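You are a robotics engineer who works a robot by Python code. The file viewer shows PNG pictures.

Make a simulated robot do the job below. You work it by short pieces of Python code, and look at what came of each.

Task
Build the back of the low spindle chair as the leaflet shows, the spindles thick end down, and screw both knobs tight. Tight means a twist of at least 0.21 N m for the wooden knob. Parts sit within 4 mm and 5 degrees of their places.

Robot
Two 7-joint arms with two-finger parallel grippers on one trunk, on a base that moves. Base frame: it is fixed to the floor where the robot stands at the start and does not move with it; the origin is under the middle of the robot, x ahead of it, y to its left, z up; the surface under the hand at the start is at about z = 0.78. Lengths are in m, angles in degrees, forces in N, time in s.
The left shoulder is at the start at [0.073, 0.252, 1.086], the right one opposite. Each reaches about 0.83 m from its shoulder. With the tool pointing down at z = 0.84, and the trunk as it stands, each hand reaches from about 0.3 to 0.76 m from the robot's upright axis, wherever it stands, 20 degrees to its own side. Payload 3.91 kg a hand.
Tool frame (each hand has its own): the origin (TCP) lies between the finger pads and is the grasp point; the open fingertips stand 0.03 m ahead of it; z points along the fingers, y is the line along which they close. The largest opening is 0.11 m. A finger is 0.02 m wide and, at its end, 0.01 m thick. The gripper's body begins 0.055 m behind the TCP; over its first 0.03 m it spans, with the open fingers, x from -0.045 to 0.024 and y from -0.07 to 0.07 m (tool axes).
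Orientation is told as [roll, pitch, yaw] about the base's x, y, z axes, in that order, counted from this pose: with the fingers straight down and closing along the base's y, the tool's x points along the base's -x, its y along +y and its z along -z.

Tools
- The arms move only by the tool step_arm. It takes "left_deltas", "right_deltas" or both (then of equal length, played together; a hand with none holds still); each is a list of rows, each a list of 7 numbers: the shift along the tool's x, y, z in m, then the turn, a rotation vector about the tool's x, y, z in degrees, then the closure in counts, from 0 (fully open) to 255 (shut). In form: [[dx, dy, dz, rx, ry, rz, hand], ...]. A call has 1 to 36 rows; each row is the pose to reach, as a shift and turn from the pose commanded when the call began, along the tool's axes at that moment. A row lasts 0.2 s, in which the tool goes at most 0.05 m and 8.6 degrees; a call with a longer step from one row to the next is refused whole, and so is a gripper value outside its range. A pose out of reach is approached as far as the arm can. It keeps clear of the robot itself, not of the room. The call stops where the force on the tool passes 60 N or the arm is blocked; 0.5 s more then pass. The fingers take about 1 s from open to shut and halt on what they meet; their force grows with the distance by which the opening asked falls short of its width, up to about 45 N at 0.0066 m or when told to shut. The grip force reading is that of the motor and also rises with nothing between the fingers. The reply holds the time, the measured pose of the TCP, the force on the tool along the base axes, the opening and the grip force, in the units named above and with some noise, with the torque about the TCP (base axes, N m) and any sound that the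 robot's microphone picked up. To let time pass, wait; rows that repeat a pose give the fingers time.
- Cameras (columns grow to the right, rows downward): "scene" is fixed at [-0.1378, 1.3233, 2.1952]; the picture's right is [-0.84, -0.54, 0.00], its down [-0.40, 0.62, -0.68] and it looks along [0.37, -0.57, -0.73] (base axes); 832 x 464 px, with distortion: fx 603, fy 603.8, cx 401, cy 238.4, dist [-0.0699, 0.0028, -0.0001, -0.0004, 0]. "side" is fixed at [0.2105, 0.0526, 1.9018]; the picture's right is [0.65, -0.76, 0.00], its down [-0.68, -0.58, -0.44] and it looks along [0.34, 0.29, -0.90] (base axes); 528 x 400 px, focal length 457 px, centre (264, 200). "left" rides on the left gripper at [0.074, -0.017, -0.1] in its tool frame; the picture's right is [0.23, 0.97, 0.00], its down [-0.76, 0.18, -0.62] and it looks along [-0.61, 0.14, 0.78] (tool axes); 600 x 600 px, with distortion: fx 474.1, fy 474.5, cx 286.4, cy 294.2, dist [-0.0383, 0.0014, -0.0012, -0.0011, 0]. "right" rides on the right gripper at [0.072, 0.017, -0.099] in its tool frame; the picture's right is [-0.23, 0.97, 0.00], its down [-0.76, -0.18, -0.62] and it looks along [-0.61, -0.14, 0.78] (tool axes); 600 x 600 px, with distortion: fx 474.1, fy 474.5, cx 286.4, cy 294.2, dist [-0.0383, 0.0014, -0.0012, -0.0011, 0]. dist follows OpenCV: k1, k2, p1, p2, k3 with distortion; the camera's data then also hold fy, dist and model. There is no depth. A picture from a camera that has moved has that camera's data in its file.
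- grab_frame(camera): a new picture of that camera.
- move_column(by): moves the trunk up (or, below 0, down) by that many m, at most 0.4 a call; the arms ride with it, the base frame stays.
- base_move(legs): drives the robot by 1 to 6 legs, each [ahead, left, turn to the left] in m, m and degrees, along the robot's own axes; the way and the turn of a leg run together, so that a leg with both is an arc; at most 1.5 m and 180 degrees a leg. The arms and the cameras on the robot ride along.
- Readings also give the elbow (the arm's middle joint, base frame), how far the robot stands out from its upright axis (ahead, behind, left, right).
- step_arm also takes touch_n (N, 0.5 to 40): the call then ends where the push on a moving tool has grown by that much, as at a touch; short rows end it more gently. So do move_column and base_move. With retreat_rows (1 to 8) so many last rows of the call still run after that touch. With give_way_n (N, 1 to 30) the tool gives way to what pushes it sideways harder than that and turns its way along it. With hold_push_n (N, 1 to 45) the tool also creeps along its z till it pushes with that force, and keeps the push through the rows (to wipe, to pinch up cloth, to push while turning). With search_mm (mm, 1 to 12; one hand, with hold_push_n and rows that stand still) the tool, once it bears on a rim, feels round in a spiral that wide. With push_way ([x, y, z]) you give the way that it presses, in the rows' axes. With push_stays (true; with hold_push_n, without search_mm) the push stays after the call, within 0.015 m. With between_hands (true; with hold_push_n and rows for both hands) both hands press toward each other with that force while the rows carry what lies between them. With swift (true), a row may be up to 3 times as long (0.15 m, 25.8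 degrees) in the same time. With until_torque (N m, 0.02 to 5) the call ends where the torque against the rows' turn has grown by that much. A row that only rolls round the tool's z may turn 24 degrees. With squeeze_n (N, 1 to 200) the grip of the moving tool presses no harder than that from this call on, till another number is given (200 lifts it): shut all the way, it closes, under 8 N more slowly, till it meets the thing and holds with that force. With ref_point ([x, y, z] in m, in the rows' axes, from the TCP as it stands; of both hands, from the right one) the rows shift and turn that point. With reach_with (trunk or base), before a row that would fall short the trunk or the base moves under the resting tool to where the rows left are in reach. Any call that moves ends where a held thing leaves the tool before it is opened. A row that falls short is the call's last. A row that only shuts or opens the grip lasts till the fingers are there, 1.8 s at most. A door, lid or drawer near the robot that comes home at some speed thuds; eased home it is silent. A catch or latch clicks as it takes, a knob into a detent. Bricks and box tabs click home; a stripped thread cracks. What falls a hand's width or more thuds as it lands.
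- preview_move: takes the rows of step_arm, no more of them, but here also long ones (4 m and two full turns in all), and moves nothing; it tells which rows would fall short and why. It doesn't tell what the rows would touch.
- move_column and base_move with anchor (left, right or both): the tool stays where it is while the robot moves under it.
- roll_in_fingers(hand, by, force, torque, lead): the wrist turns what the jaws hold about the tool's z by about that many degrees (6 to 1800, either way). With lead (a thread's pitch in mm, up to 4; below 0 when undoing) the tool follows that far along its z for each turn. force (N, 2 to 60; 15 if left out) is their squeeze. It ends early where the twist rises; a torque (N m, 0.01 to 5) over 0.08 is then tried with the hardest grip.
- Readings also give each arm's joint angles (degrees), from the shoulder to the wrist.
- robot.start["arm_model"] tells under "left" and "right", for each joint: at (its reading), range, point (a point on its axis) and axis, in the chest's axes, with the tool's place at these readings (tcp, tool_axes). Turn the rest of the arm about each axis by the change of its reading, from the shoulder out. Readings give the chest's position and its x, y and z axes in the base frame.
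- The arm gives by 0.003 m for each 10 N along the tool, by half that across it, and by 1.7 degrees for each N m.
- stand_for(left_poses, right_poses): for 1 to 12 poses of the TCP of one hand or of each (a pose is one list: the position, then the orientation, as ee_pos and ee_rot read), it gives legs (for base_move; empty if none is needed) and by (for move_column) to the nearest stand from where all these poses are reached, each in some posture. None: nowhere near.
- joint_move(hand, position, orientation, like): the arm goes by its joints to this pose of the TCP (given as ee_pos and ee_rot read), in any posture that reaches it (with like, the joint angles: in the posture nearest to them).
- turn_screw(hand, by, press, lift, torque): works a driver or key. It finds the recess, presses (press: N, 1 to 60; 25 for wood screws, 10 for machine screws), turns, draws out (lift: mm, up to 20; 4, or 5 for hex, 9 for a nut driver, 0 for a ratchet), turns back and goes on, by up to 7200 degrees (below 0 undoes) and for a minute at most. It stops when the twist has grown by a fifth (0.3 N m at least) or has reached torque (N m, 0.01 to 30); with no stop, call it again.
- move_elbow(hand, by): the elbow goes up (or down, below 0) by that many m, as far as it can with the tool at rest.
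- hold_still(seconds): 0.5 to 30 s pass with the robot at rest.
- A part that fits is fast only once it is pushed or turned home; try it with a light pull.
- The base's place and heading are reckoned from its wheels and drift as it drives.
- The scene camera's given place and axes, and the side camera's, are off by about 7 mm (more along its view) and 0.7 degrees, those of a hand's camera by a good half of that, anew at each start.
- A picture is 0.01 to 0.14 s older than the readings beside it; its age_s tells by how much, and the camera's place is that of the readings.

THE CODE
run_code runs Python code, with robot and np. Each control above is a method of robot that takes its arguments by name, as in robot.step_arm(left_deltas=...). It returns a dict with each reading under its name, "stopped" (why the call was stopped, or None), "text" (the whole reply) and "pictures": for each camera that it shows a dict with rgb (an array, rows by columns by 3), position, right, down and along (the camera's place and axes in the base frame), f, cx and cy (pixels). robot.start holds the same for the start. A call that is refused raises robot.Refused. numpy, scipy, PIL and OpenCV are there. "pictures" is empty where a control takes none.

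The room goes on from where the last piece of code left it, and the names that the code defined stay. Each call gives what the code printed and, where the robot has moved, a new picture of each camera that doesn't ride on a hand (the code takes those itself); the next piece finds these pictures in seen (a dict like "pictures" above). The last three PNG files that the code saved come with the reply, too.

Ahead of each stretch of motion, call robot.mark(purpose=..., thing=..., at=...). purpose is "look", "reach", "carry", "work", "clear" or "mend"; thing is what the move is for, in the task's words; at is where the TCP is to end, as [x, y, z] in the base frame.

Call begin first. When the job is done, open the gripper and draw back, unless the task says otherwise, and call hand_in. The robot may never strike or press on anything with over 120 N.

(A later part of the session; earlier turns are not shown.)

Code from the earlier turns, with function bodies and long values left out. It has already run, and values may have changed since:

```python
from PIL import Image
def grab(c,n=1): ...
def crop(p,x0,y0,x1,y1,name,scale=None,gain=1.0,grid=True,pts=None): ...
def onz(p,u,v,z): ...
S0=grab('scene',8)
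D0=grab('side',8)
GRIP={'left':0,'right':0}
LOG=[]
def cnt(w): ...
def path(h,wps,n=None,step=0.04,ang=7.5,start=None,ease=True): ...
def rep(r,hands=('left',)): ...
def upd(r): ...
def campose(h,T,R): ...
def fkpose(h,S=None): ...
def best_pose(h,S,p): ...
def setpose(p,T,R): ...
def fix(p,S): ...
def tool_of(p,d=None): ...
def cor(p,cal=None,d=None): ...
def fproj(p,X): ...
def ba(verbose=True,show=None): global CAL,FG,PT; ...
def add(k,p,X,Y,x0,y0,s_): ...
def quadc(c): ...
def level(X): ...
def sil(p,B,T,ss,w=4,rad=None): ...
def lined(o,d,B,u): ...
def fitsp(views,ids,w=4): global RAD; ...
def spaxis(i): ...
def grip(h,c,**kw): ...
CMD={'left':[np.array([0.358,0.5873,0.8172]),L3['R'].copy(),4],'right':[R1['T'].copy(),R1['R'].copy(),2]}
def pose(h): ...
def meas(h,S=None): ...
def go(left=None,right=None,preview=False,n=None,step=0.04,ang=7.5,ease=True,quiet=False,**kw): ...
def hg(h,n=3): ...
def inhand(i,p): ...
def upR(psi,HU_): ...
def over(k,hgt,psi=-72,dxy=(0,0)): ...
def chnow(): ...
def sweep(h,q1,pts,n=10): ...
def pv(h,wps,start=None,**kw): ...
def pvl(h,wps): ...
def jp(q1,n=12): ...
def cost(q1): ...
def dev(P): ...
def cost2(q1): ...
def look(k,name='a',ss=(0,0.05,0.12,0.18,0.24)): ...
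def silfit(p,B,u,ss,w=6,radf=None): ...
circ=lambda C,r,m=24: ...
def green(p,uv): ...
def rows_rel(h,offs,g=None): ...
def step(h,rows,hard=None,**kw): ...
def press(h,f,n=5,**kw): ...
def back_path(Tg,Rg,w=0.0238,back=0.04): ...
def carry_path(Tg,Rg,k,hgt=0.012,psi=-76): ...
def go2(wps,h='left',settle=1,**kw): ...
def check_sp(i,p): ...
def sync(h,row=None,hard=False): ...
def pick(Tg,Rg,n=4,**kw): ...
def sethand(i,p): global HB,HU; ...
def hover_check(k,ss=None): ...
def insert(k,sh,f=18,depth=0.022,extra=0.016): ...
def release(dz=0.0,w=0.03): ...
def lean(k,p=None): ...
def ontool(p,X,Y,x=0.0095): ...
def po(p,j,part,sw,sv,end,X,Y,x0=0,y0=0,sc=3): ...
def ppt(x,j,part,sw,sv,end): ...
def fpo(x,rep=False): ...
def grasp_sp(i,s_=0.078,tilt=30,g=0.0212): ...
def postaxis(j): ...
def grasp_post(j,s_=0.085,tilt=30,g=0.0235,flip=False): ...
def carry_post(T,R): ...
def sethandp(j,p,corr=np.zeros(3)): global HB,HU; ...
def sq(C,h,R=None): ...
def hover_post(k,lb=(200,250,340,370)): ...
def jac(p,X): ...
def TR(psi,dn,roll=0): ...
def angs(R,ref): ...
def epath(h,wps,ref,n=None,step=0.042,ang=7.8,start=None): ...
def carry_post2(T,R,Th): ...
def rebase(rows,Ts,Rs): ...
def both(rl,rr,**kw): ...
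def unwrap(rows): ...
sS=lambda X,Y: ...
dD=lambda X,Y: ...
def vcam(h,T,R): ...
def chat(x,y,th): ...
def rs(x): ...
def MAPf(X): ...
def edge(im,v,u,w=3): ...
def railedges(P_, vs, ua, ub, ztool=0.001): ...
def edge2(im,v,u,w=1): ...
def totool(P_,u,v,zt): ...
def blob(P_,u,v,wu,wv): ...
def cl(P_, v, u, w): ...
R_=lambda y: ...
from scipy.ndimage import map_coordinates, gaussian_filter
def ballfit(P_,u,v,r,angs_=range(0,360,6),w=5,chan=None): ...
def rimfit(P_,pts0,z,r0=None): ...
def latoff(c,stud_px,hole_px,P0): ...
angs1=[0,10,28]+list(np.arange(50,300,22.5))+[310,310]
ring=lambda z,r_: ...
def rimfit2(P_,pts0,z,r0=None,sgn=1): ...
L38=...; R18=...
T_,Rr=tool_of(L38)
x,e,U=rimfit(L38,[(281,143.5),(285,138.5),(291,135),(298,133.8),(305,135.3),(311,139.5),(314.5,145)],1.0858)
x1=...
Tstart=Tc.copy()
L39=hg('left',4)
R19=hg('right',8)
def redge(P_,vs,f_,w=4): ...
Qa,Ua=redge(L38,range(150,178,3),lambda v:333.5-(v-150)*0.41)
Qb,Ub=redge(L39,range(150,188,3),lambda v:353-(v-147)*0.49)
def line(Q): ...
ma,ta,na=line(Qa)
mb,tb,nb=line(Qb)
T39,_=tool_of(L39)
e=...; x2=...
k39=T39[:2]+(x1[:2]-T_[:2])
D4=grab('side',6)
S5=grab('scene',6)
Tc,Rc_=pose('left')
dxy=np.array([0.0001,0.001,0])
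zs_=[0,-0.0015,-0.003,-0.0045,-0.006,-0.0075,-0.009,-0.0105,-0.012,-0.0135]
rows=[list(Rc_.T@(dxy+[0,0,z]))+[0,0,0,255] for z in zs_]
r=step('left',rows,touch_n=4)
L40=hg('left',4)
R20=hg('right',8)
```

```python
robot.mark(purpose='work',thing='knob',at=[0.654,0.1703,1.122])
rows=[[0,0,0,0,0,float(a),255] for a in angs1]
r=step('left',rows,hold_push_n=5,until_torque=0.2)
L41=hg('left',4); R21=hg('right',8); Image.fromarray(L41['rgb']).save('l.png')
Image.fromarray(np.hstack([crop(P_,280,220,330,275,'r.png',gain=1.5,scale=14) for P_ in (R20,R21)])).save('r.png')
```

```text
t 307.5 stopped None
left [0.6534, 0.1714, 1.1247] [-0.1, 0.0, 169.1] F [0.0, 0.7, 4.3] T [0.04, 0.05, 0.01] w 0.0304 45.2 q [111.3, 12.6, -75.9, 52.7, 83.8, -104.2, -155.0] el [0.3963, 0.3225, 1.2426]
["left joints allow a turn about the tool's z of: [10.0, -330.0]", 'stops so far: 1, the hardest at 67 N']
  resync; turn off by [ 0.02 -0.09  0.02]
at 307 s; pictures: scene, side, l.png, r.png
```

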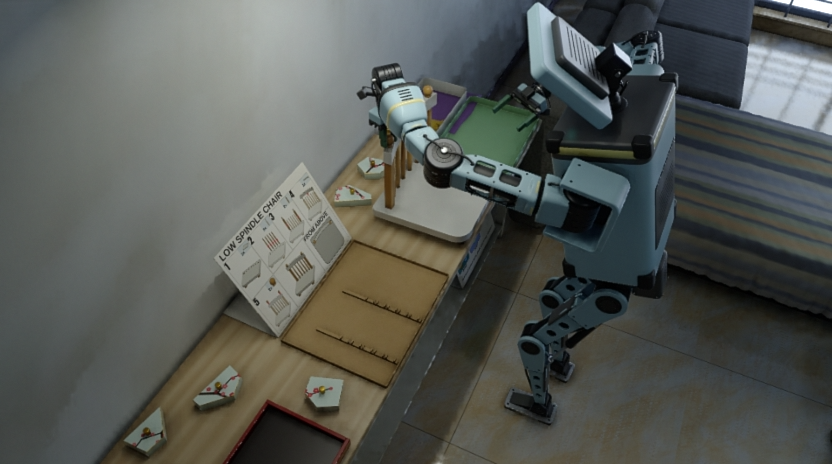

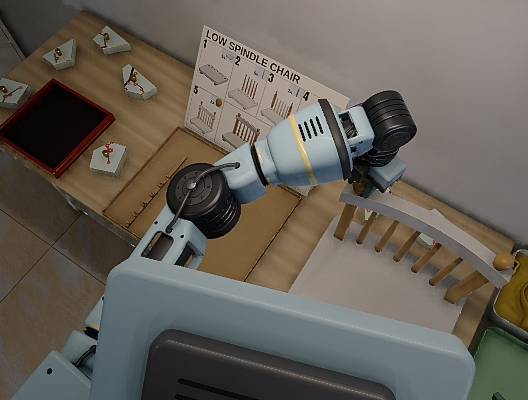

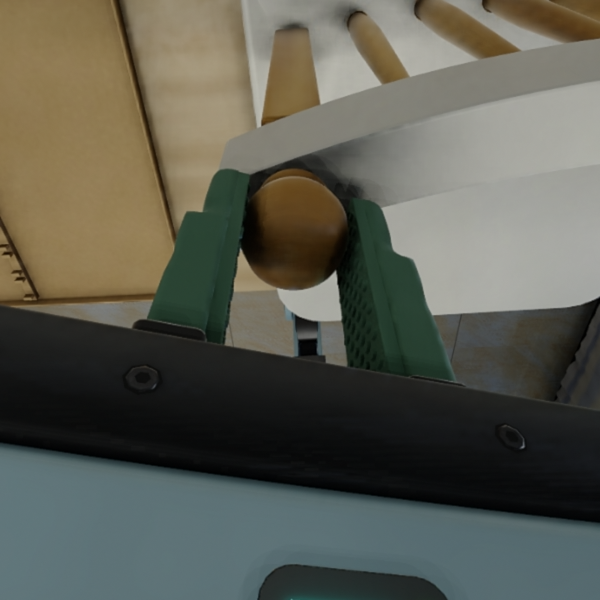

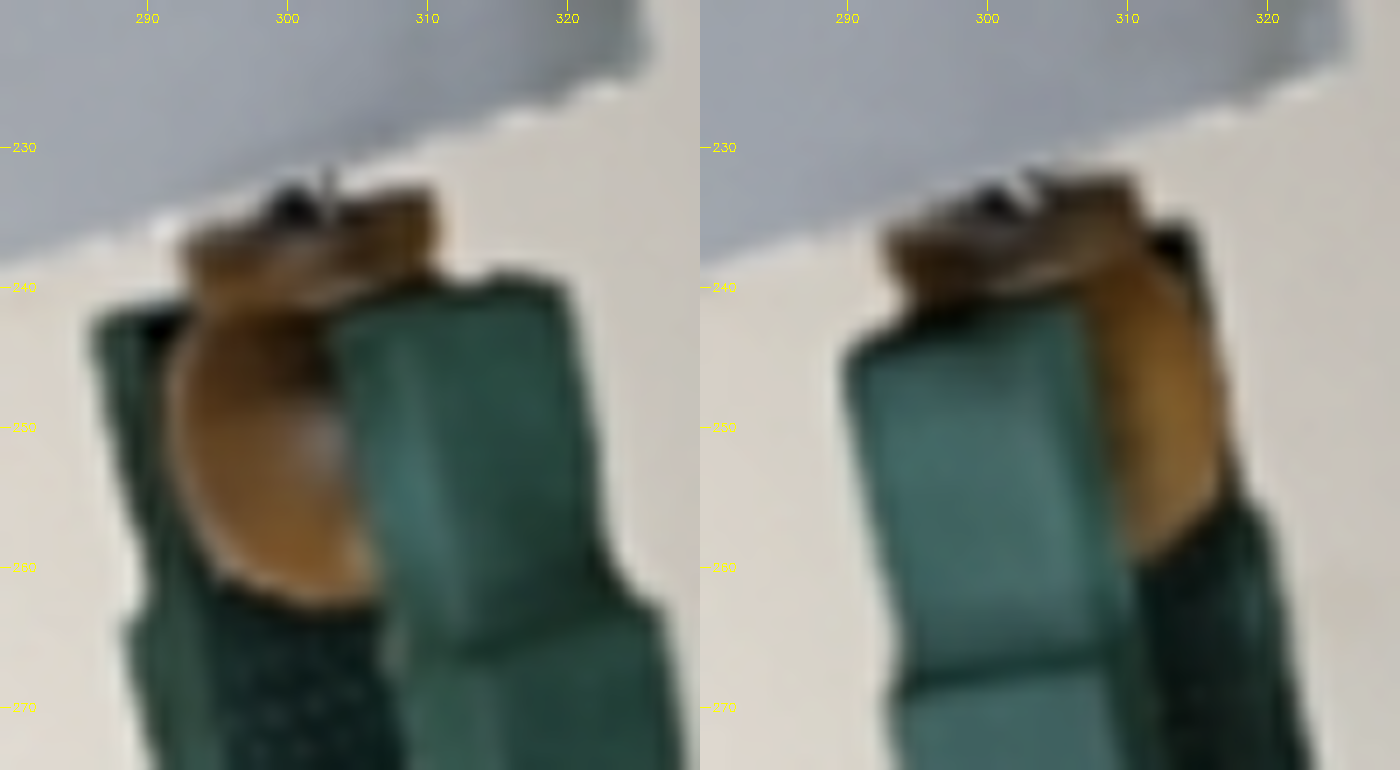

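```python
r=robot.roll_in_fingers(hand='left',by=1620,force=20,torque=0.28,lead=1.0); upd(r); print(r['text'])
m=meas('left'); CMD['left']=[m[0],m[1],1]; GRIP['left']=cnt(r['left_gripper_width'])
L42=hg('left',4); R22=hg('right',8); Image.fromarray(L42['rgb']).save('l.png'); crop(R22,270,195,350,295,'r.png',gain=1.5)
```

```text
t: 374.9
left_ee_pos: [0.6537, 0.1697, 1.1215]
left_ee_rot: [-0.5, -0.7, 179.0]
left_wrist_force: [0.3, -0.4, -0.1]
left_mean force: [-0.04, 0.14, -0.09]
left_ft_torque: [0.02, 0.02, -0.01]
left_gripper_width: 0.0477
left_gripper_force: 0.0
left_joint angles: [103.8, 9.1, -57.6, 52.0, 66.2, -112.8, -147.7]
left_elbow: [0.3984, 0.3059, 1.2085]
right_ee_pos: [0.4385, -0.2337, 1.0369]
right_ee_rot: [0.1, -66.6, 65.9]
right_wrist_force: [0.8, -0.3, 0.5]
right_mean force: [0.07, -0.07, 0.0]
right_ft_torque: [0.01, 0.02, -0.02]
right_gripper_width: 0.1102
right_gripper_force: 0.1
right_joint angles: [88.2, 92.2, -92.1, 131.4, 143.1, -20.9, -74.2]
right_elbow: [0.1382, -0.5793, 1.2053]
trunk travel left (down, up): [-0.469, 0.046]
robot x, y, heading: [0.0515, -0.0028, 3.9]
stands out: [0.719, 0.28, 0.361, 0.653]
chest position: [0.0661, 0.0034, 1.2188]
chest axes: [[0.9513, 0.0641, -0.3015], [-0.0672, 0.9977, 0.0], [0.3008, 0.0203, 0.9535]]
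stops so far: 1, the hardest at 67 N
fingers rolled: 1070.0
strokes: 7
at 375 s; pictures: scene, side, l.png, r.png
```

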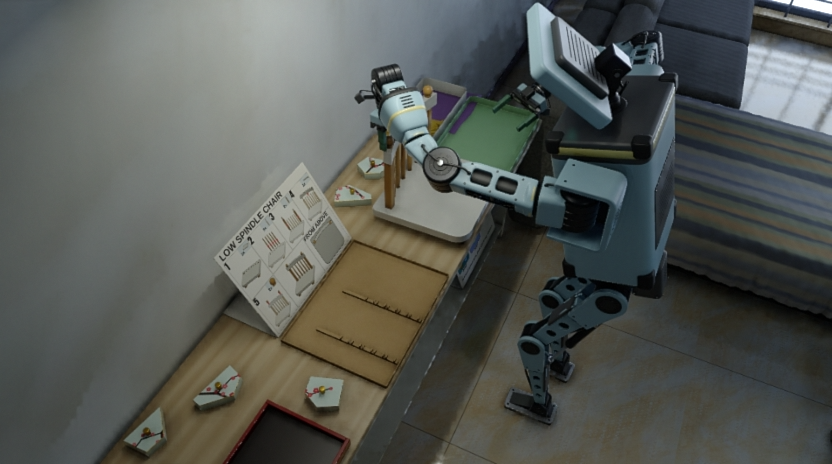

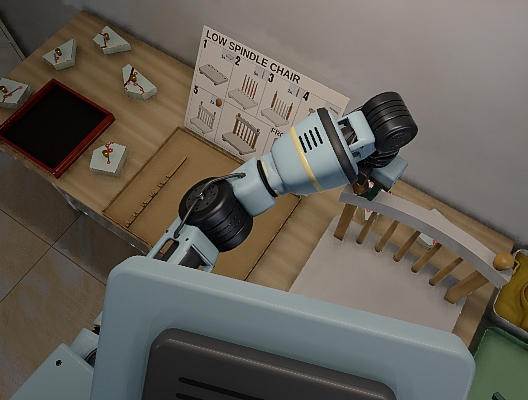

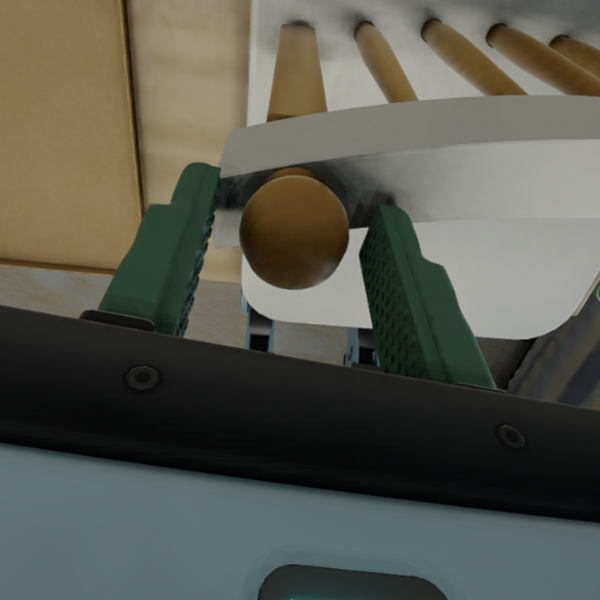

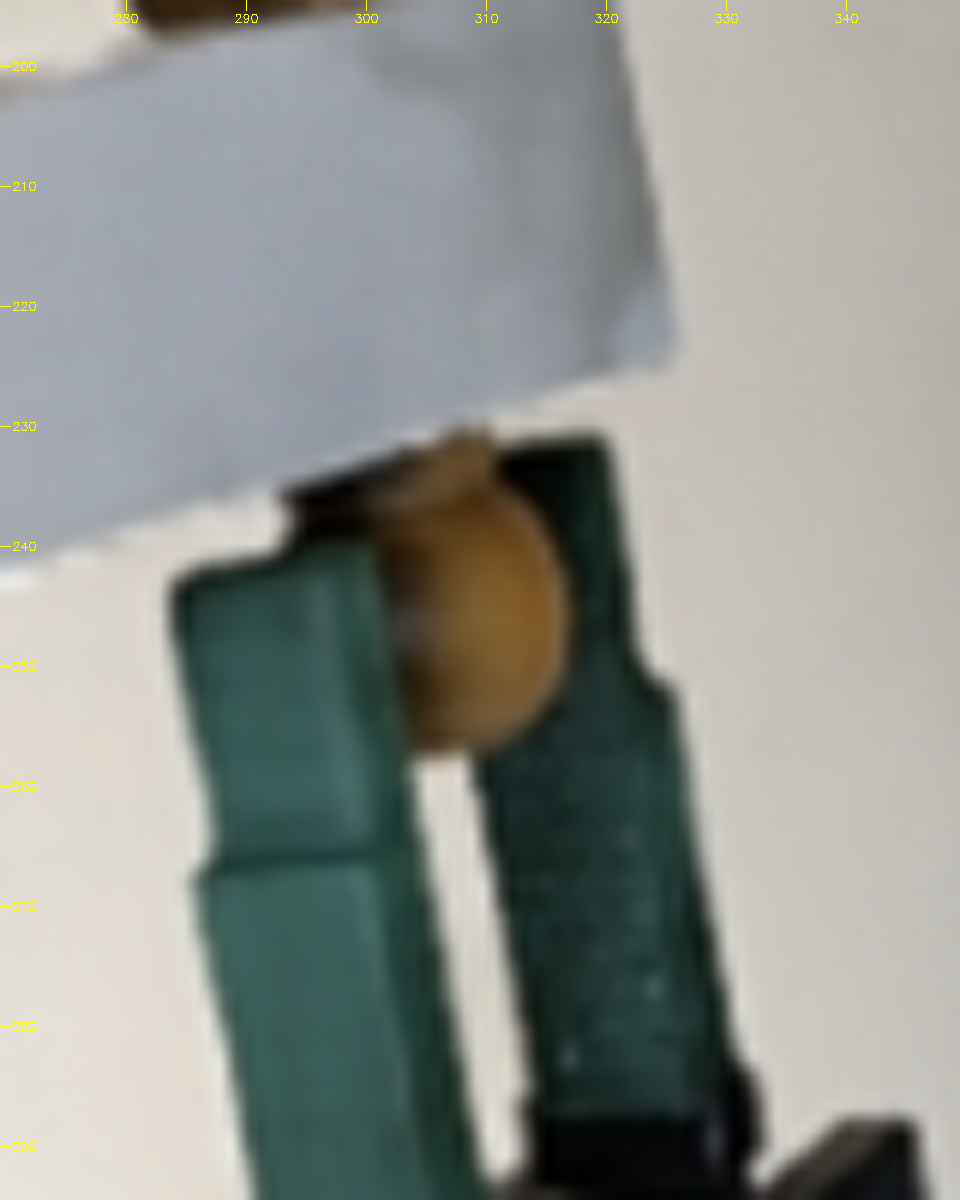

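```python
r=robot.roll_in_fingers(hand='left',by=620,force=20,torque=0.28,lead=1.0); upd(r); print(r['text'])
m=meas('left'); CMD['left']=[m[0],m[1],1]; GRIP['left']=cnt(r['left_gripper_width'])
L43=hg('left',4); R23=hg('right',8); Image.fromarray(L43['rgb']).save('l.png'); crop(R23,270,195,350,295,'r.png',gain=1.5)
```

```text
t: 441.5
left_ee_pos: [0.6537, 0.1693, 1.1211]
left_ee_rot: [0.2, 0.1, 71.7]
left_wrist_force: [0.1, -1.0, -0.5]
left_mean force: [-0.18, 0.05, 0.1]
left_ft_torque: [-0.03, 0.01, 0.03]
left_gripper_width: 0.0473
left_gripper_force: 0.1
left_joint angles: [106.3, 10.9, -64.2, 52.9, 73.0, -109.5, 106.5]
left_elbow: [0.3968, 0.3159, 1.2204]
right_ee_pos: [0.4385, -0.2337, 1.0368]
right_ee_rot: [0.1, -66.6, 65.9]
right_wrist_force: [-0.2, 0.5, -0.5]
right_mean force: [-0.09, -0.06, -0.16]
right_ft_torque: [0.0, 0.0, -0.01]
right_gripper_width: 0.1102
right_gripper_force: 0.0
right_joint angles: [88.3, 92.3, -92.0, 131.5, 143.0, -20.9, -74.0]
right_elbow: [0.1382, -0.5793, 1.2053]
trunk travel left (down, up): [-0.468, 0.047]
robot x, y, heading: [0.0515, -0.0028, 3.9]
stands out: [0.677, 0.28, 0.369, 0.653]
chest position: [0.0664, 0.0034, 1.2183]
chest axes: [[0.9509, 0.0641, -0.3029], [-0.0672, 0.9977, 0.0], [0.3022, 0.0204, 0.953]]
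stops so far: 1, the hardest at 67 N
fingers rolled: 424.0
strokes: 8
stopped: the twist at the wrist rose to the torque asked for
at 442 s; pictures: scene, side, l.png, r.png
```

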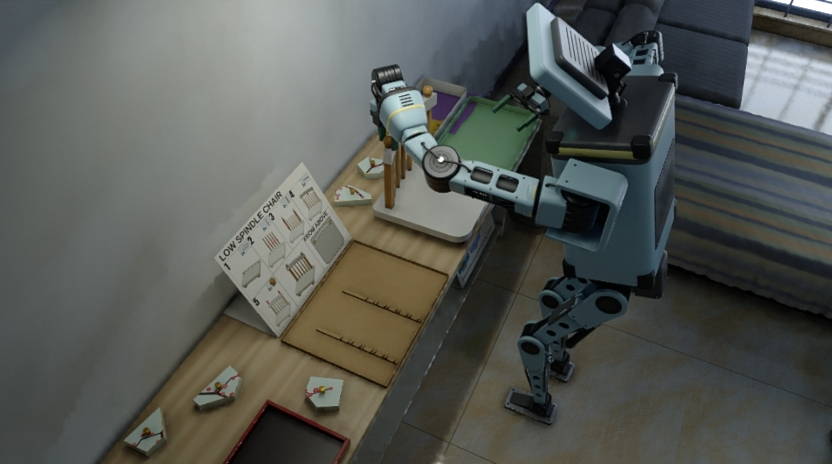

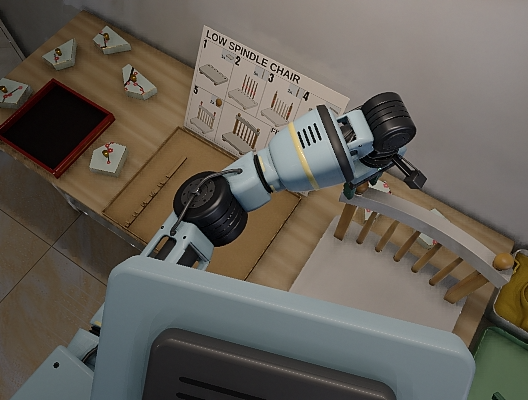

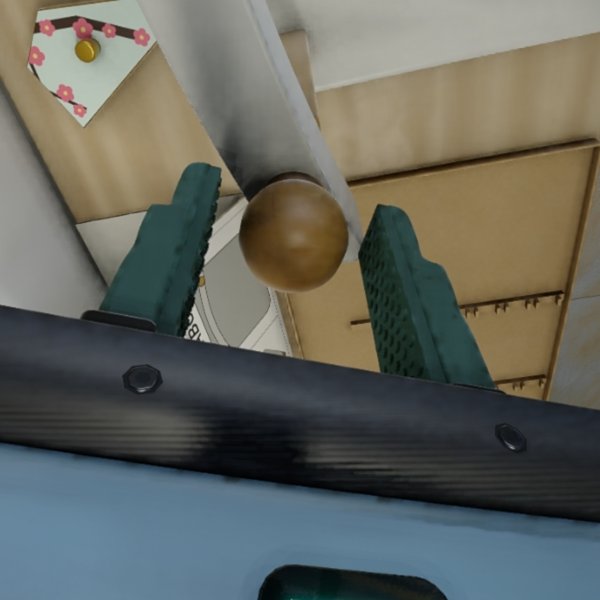

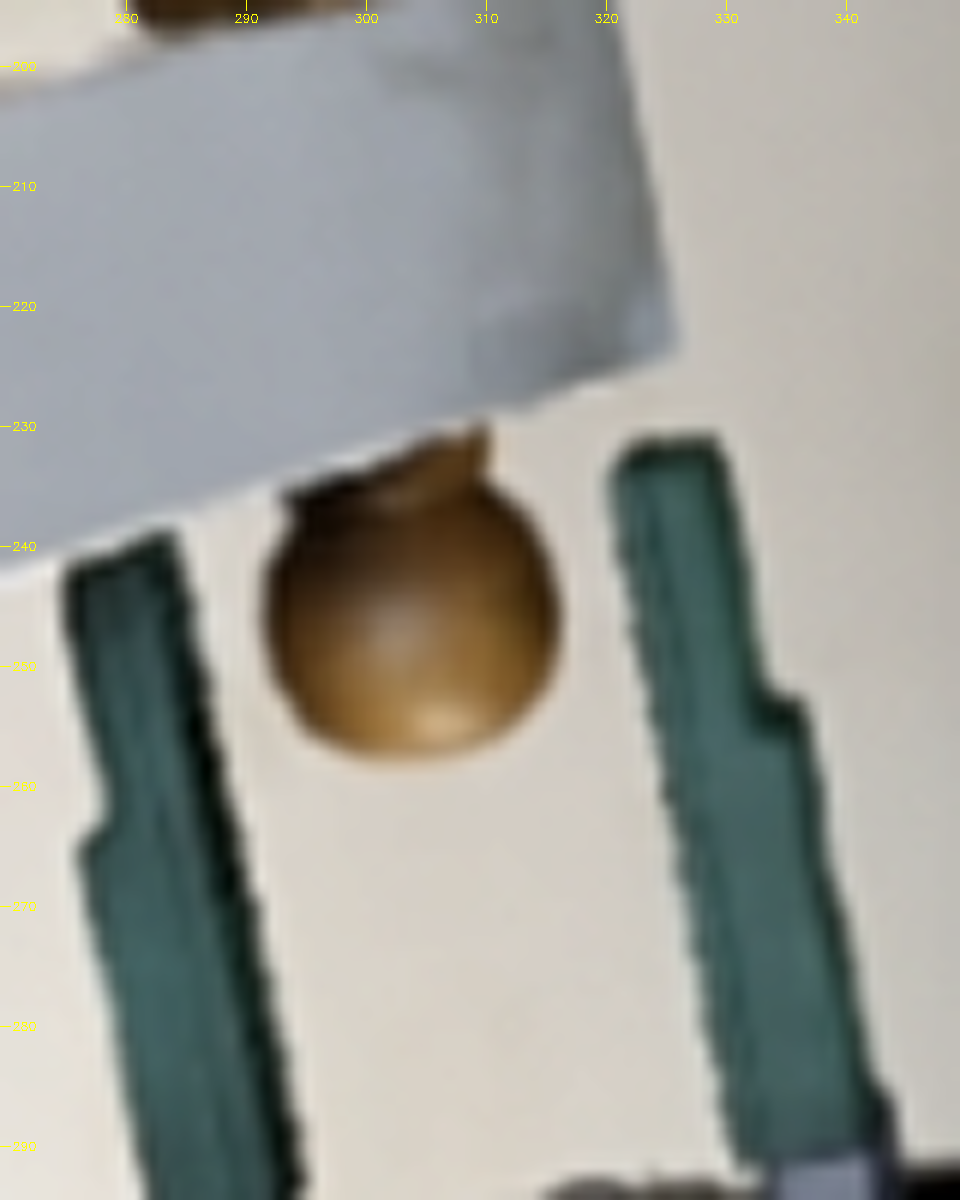

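```python
rows=[[0,0,0,0,0,0,255]]
r=step('left',rows); y_a=r['left_ee_rot'][2]; print('tz before',r['left_ft_torque'])
L44=hg('left',5)
rows=[[0,0,0,0,0,0.5*i,255] for i in range(1,21)]+[[0,0,0,0,0,10,255]]*2
r=step('left',rows,until_torque=0.26)
print('turned',y_a-r['left_ee_rot'][2]); print(r['text'])
L45=hg('left',5)
Image.fromarray(np.hstack([crop(P_,225,150,375,300,'a.png',gain=1.8,scale=5) for P_ in (L44,L45)])).save('a.png')
```

```text
t 442.6 stopped None
left [0.6537, 0.1693, 1.1211] [0.2, 0.0, 71.7] F [0.1, 0.3, 0.6] T [0.0, 0.02, 0.01] w 0.0303 44.4 q [106.3, 10.9, -64.2, 52.9, 73.0, -109.5, 106.6] el [0.3968, 0.3159, 1.2204]
["left joints allow a turn about the tool's z of: [280.0, -60.0]", 'stops so far: 1, the hardest at 67 N']
  read-aim [-0. -0. -0.] [ 0.07 -0.02  0.03]
tz before [0.0, 0.02, 0.01]
t 443.6 stopped stopped in row 3 (left hand): the torque grew by the amount asked; the commanded pose is now the measured one
left [0.6537, 0.1694, 1.1211] [0.2, 0.0, 71.3] F [0.1, 0.1, -0.1] T [0.02, 0.01, -0.06] w 0.0303 44.8 q [106.8, 11.3, -66.3, 52.7, 74.8, -108.4, 106.4] el [0.3957, 0.3147, 1.222]
["left joints allow a turn about the tool's z of: [280.0, -60.0]", 'stops so far: 1, the hardest at 67 N', 'stopped in row 3 (left hand): the torque grew by the amount asked; the commanded pose is now the measured one']
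  resync; turn off by [ 0.11 -0.03  9.68]
turned 0.4000000000000057
t: 443.6
left_ee_pos: [0.6537, 0.1694, 1.1211]
left_ee_rot: [0.2, 0.0, 71.3]
left_wrist_force: [0.1, 0.1, -0.1]
left_ft_torque: [0.02, 0.01, -0.06]
left_gripper_width: 0.0303
left_gripper_force: 44.8
left_joint angles: [106.8, 11.3, -66.3, 52.7, 74.8, -108.4, 106.4]
left_elbow: [0.3957, 0.3147, 1.222]
right_ee_pos: [0.4395, -0.2329, 1.0383]
right_ee_rot: [0.1, -66.6, 65.8]
right_wrist_force: [0.2, -0.5, -0.2]
right_ft_torque: [-0.01, 0.0, 0.05]
right_gripper_width: 0.1102
right_gripper_force: 0.0
right_joint angles: [88.1, 92.1, -92.1, 131.3, 143.1, -20.9, -74.2]
right_elbow: [0.1418, -0.5795, 1.2083]
left joints allow a turn about the tool's z of: [280.0, -60.0]
trunk travel left (down, up): [-0.469, 0.045]
robot x, y, heading: [0.0515, -0.0028, 3.9]
stands out: [0.677, 0.28, 0.37, 0.653]
chest position: [0.0664, 0.0033, 1.2198]
chest axes: [[0.952, 0.0641, -0.2993], [-0.0672, 0.9977, 0.0], [0.2986, 0.0201, 0.9542]]
stops so far: 1, the hardest at 67 N
stopped in row 3 (left hand): the torque grew by the amount asked; the commanded pose is now the measured one
at 444 s; pictures: scene, side, a.png
```

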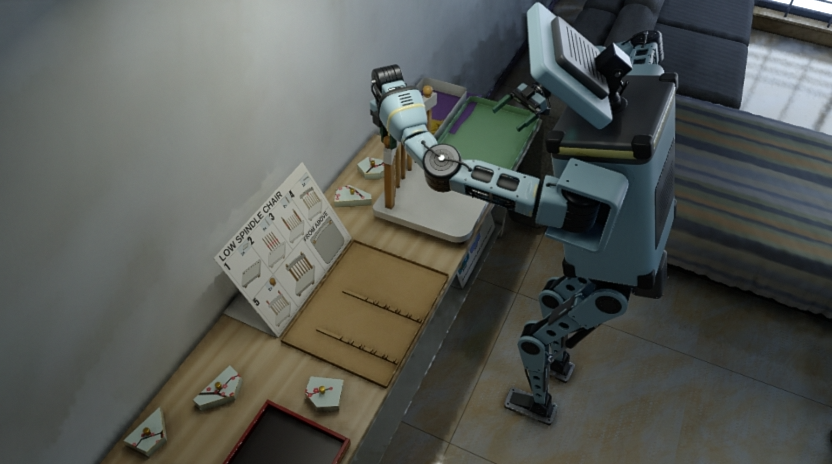

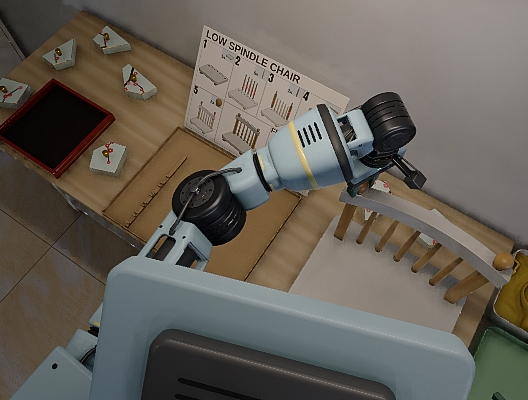

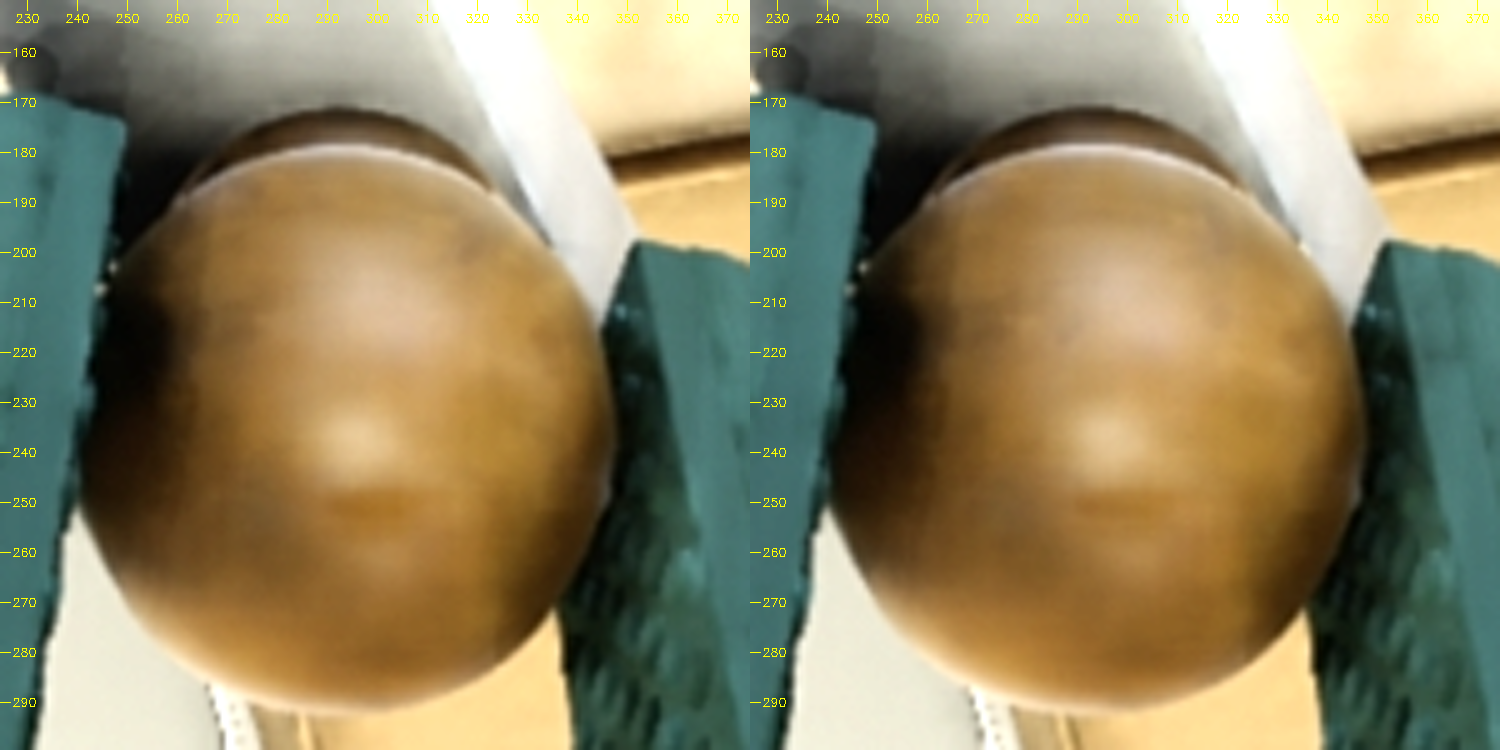

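```python
m=meas('left'); CMD['left']=[m[0],m[1],1]
robot.mark(purpose='clear',thing='knob',at=[0.52,0.25,1.2])
r=step('left',[[0,0,0,0,0,0,cnt(0.05)]])
Tc,Rc_=pose('left')
rows=path('left',[(Tc+[0,0,0.045],Rc_,cnt(0.065)),(Tc+[-0.04,0.025,0.078],Rc_,cnt(0.09)),(np.array([0.52,0.25,1.2]),Rc_,0)],step=0.035); rows+=[rows[-1]]
t=robot.preview_move(left_deltas=rows)['text']; print(t)
if 'every row' in t:
    r=step('left',rows)
    R24=hg('right',8); S6=grab('scene',6); D6=grab('side',6); L46=hg('left',4)
    Image.fromarray(R24['rgb'][::-1,::-1]).resize((1000,1000),Image.BICUBIC).save('r.png')
    crop(S6,340,60,520,260,'s.png',gain=1.2); crop(D6,270,150,528,340,'d.png',gain=1.4)
```

```text
t 444.1 stopped None
left [0.6537, 0.1694, 1.1211] [0.2, 0.0, 71.3] F [0.2, 1.1, -0.8] T [-0.01, 0.0, -0.01] w 0.0504 0.1 q [106.8, 11.3, -66.3, 52.8, 74.8, -108.4, 106.4] el [0.3957, 0.3147, 1.222]
["left joints allow a turn about the tool's z of: [280.0, -60.0]", 'stops so far: 1, the hardest at 67 N']
  read-aim [-0.  -0.1  0.1] [ 0.   -0.01 -0.03]
every row is in reach
t 446.4 stopped None
left [0.5194, 0.251, 1.2003] [0.2, 0.1, 71.2] F [0.1, -0.4, 0.2] T [-0.01, 0.02, -0.02] w 0.11 0.1 q [128.1, 40.3, -89.3, 92.9, 107.2, -103.1, 122.2] el [0.3122, 0.4632, 1.3104]
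["left joints allow a turn about the tool's z of: [290.0, -50.0]", 'stops so far: 1, the hardest at 67 N']
  read-aim [-0.5  1.1  0. ] [-0.15  0.02 -0.09]
at 446 s; pictures: scene, side, r.png, s.png, d.png
```

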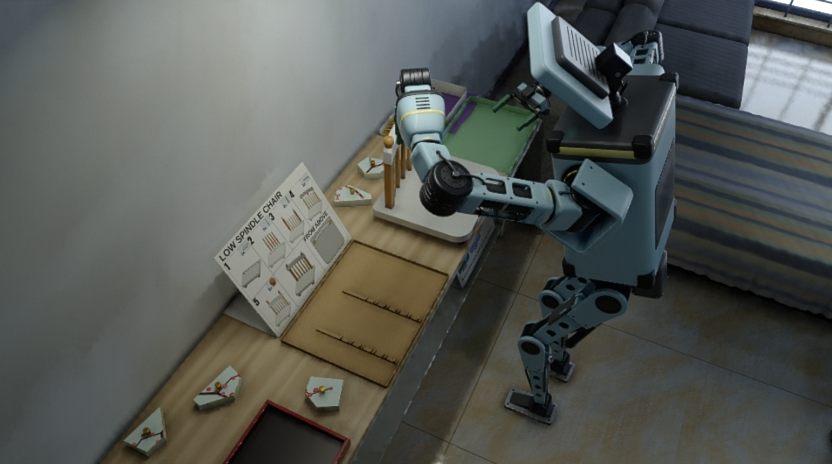

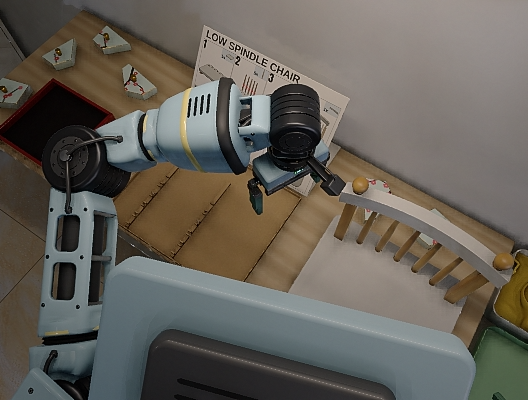

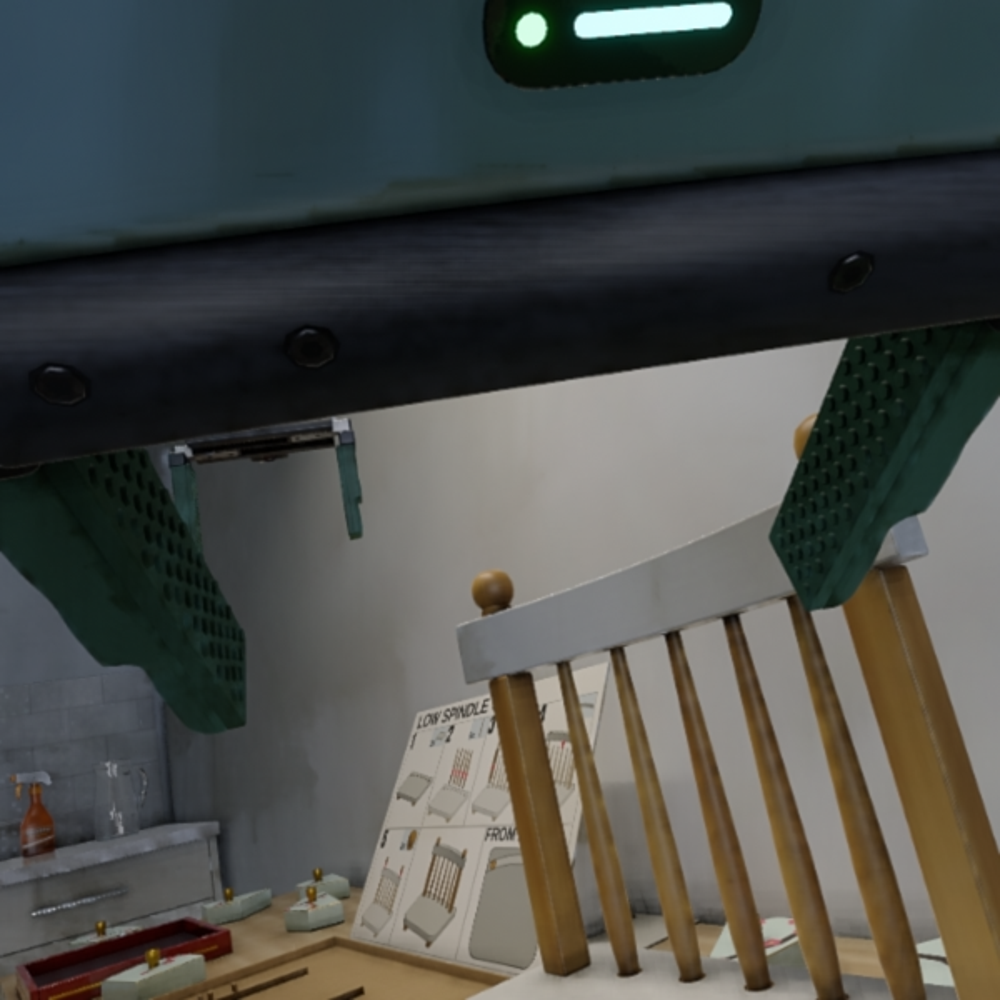

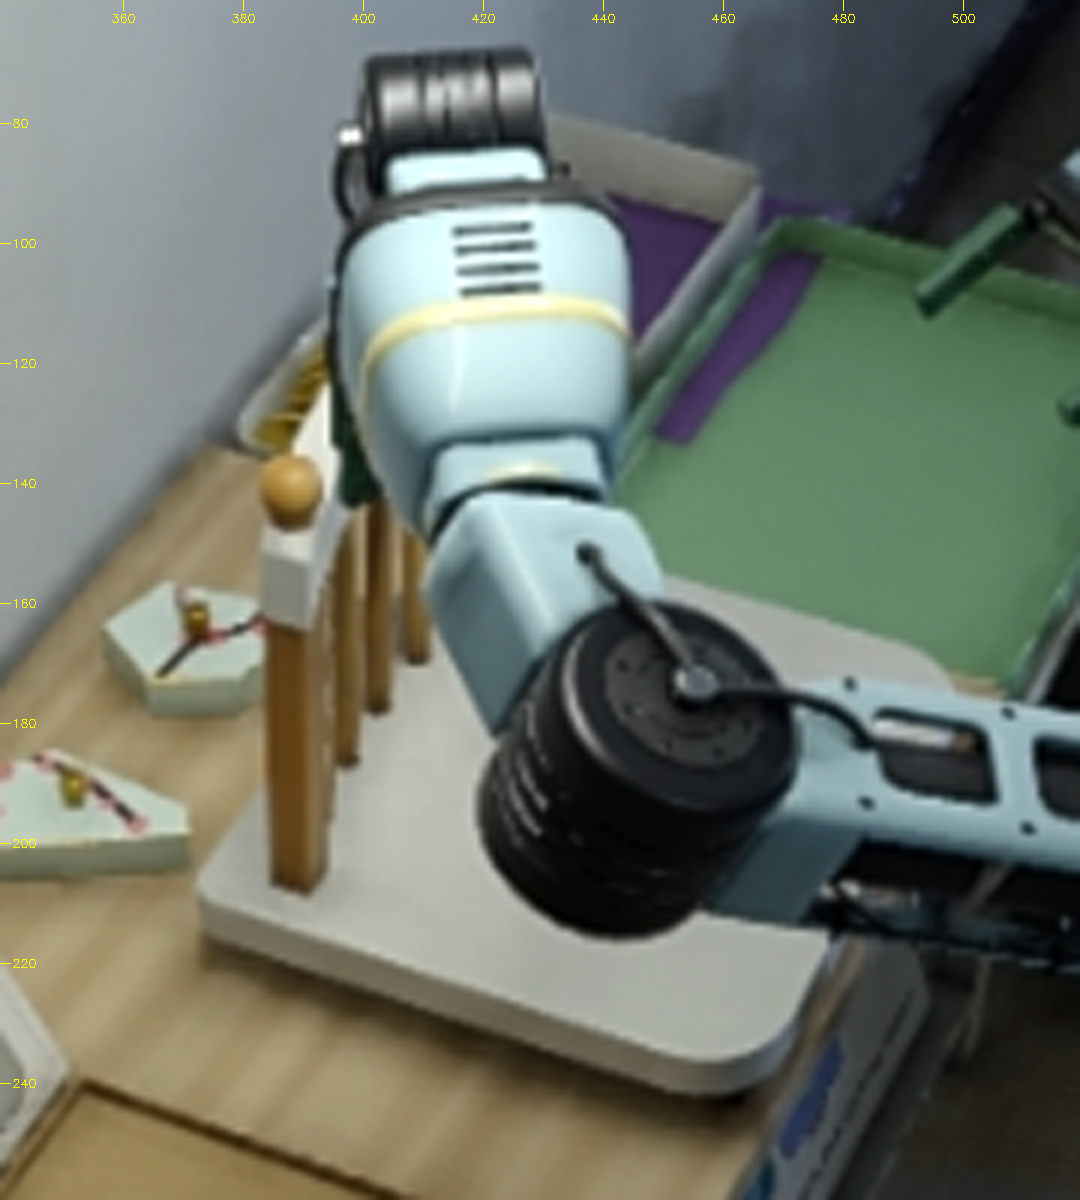

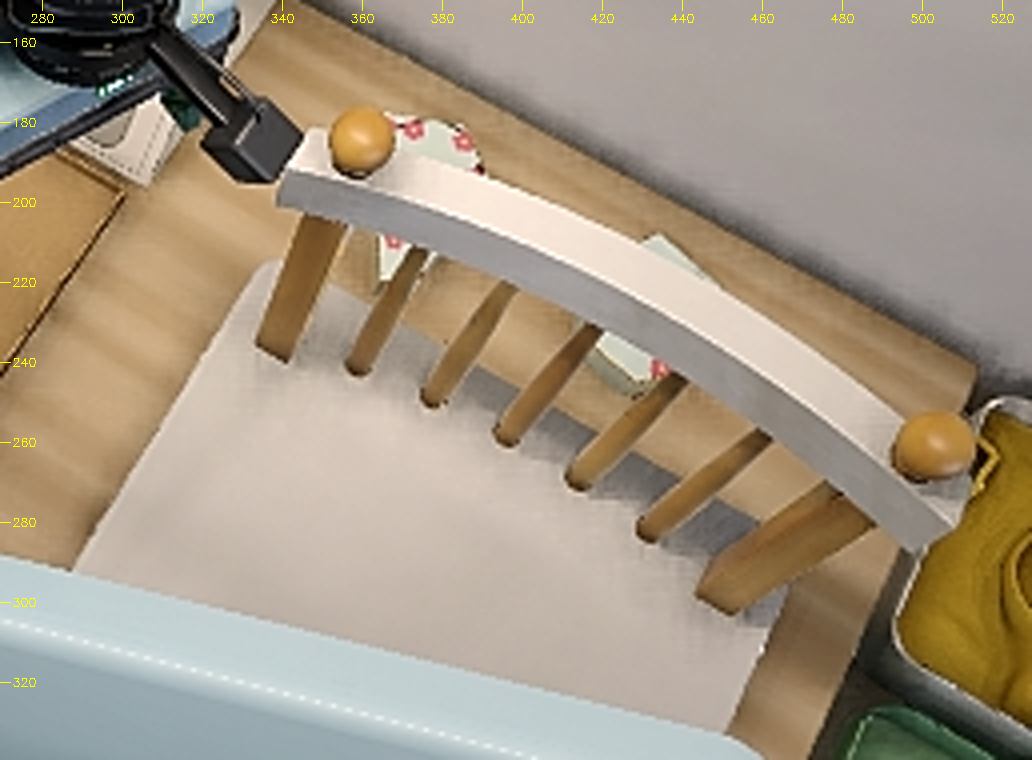

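```python
cD=cor(D6)
for k,(u,v) in (('HL',(360,184.8)),('HR',(503.3,260.8))):
    print(k,'knob centre minus post hole (mm)',((onz(cD,u,v,1.1043)-PT[k])[:2]*1000).round(1))
Image.fromarray(np.vstack([S0['rgb'],S6['rgb']]).astype(np.uint8)).resize((1248,1392),Image.BICUBIC).save('s.png')
Image.fromarray(np.hstack([D0['rgb'],D6['rgb']]).astype(np.uint8)).resize((1584,600),Image.BICUBIC).save('d.png')
print([ (l['t'],[x for x in l['text'].split('\n') if 'sound' in x.lower() or 'heard' in x.lower()]) for l in LOG if 'sound' in l['text'].lower() or 'heard' in l['text'].lower()])
```

```text
HL knob centre minus post hole (mm) [-0.2 -0.6]
HR knob centre minus post hole (mm) [-0.3  0.6]
[]
at 446 s; pictures: s.png, d.png
```

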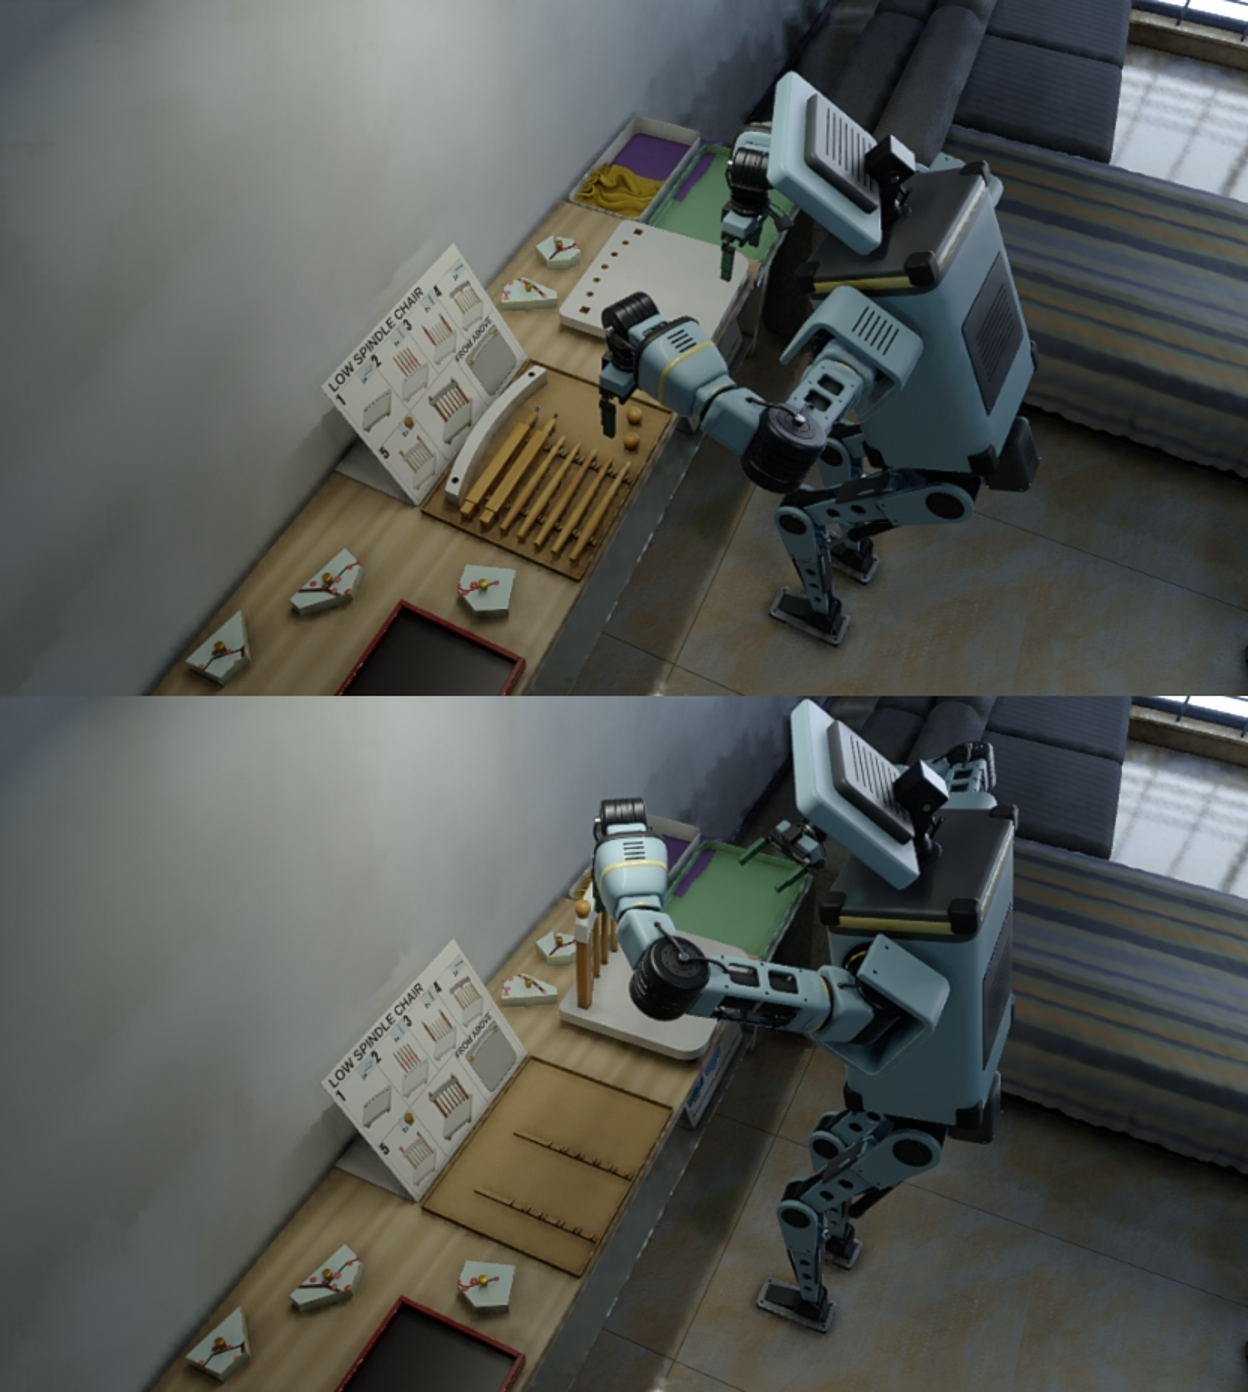

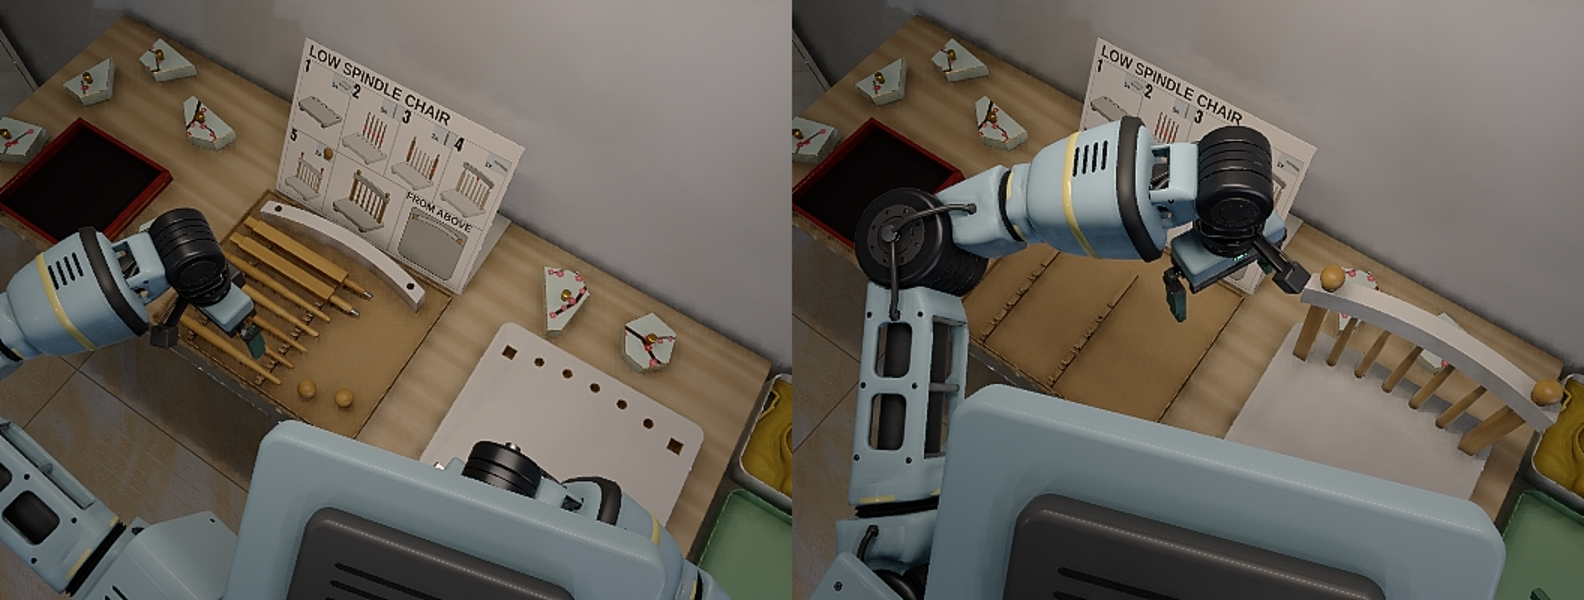

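Request:
hand_in()

```text
Handed in.
```

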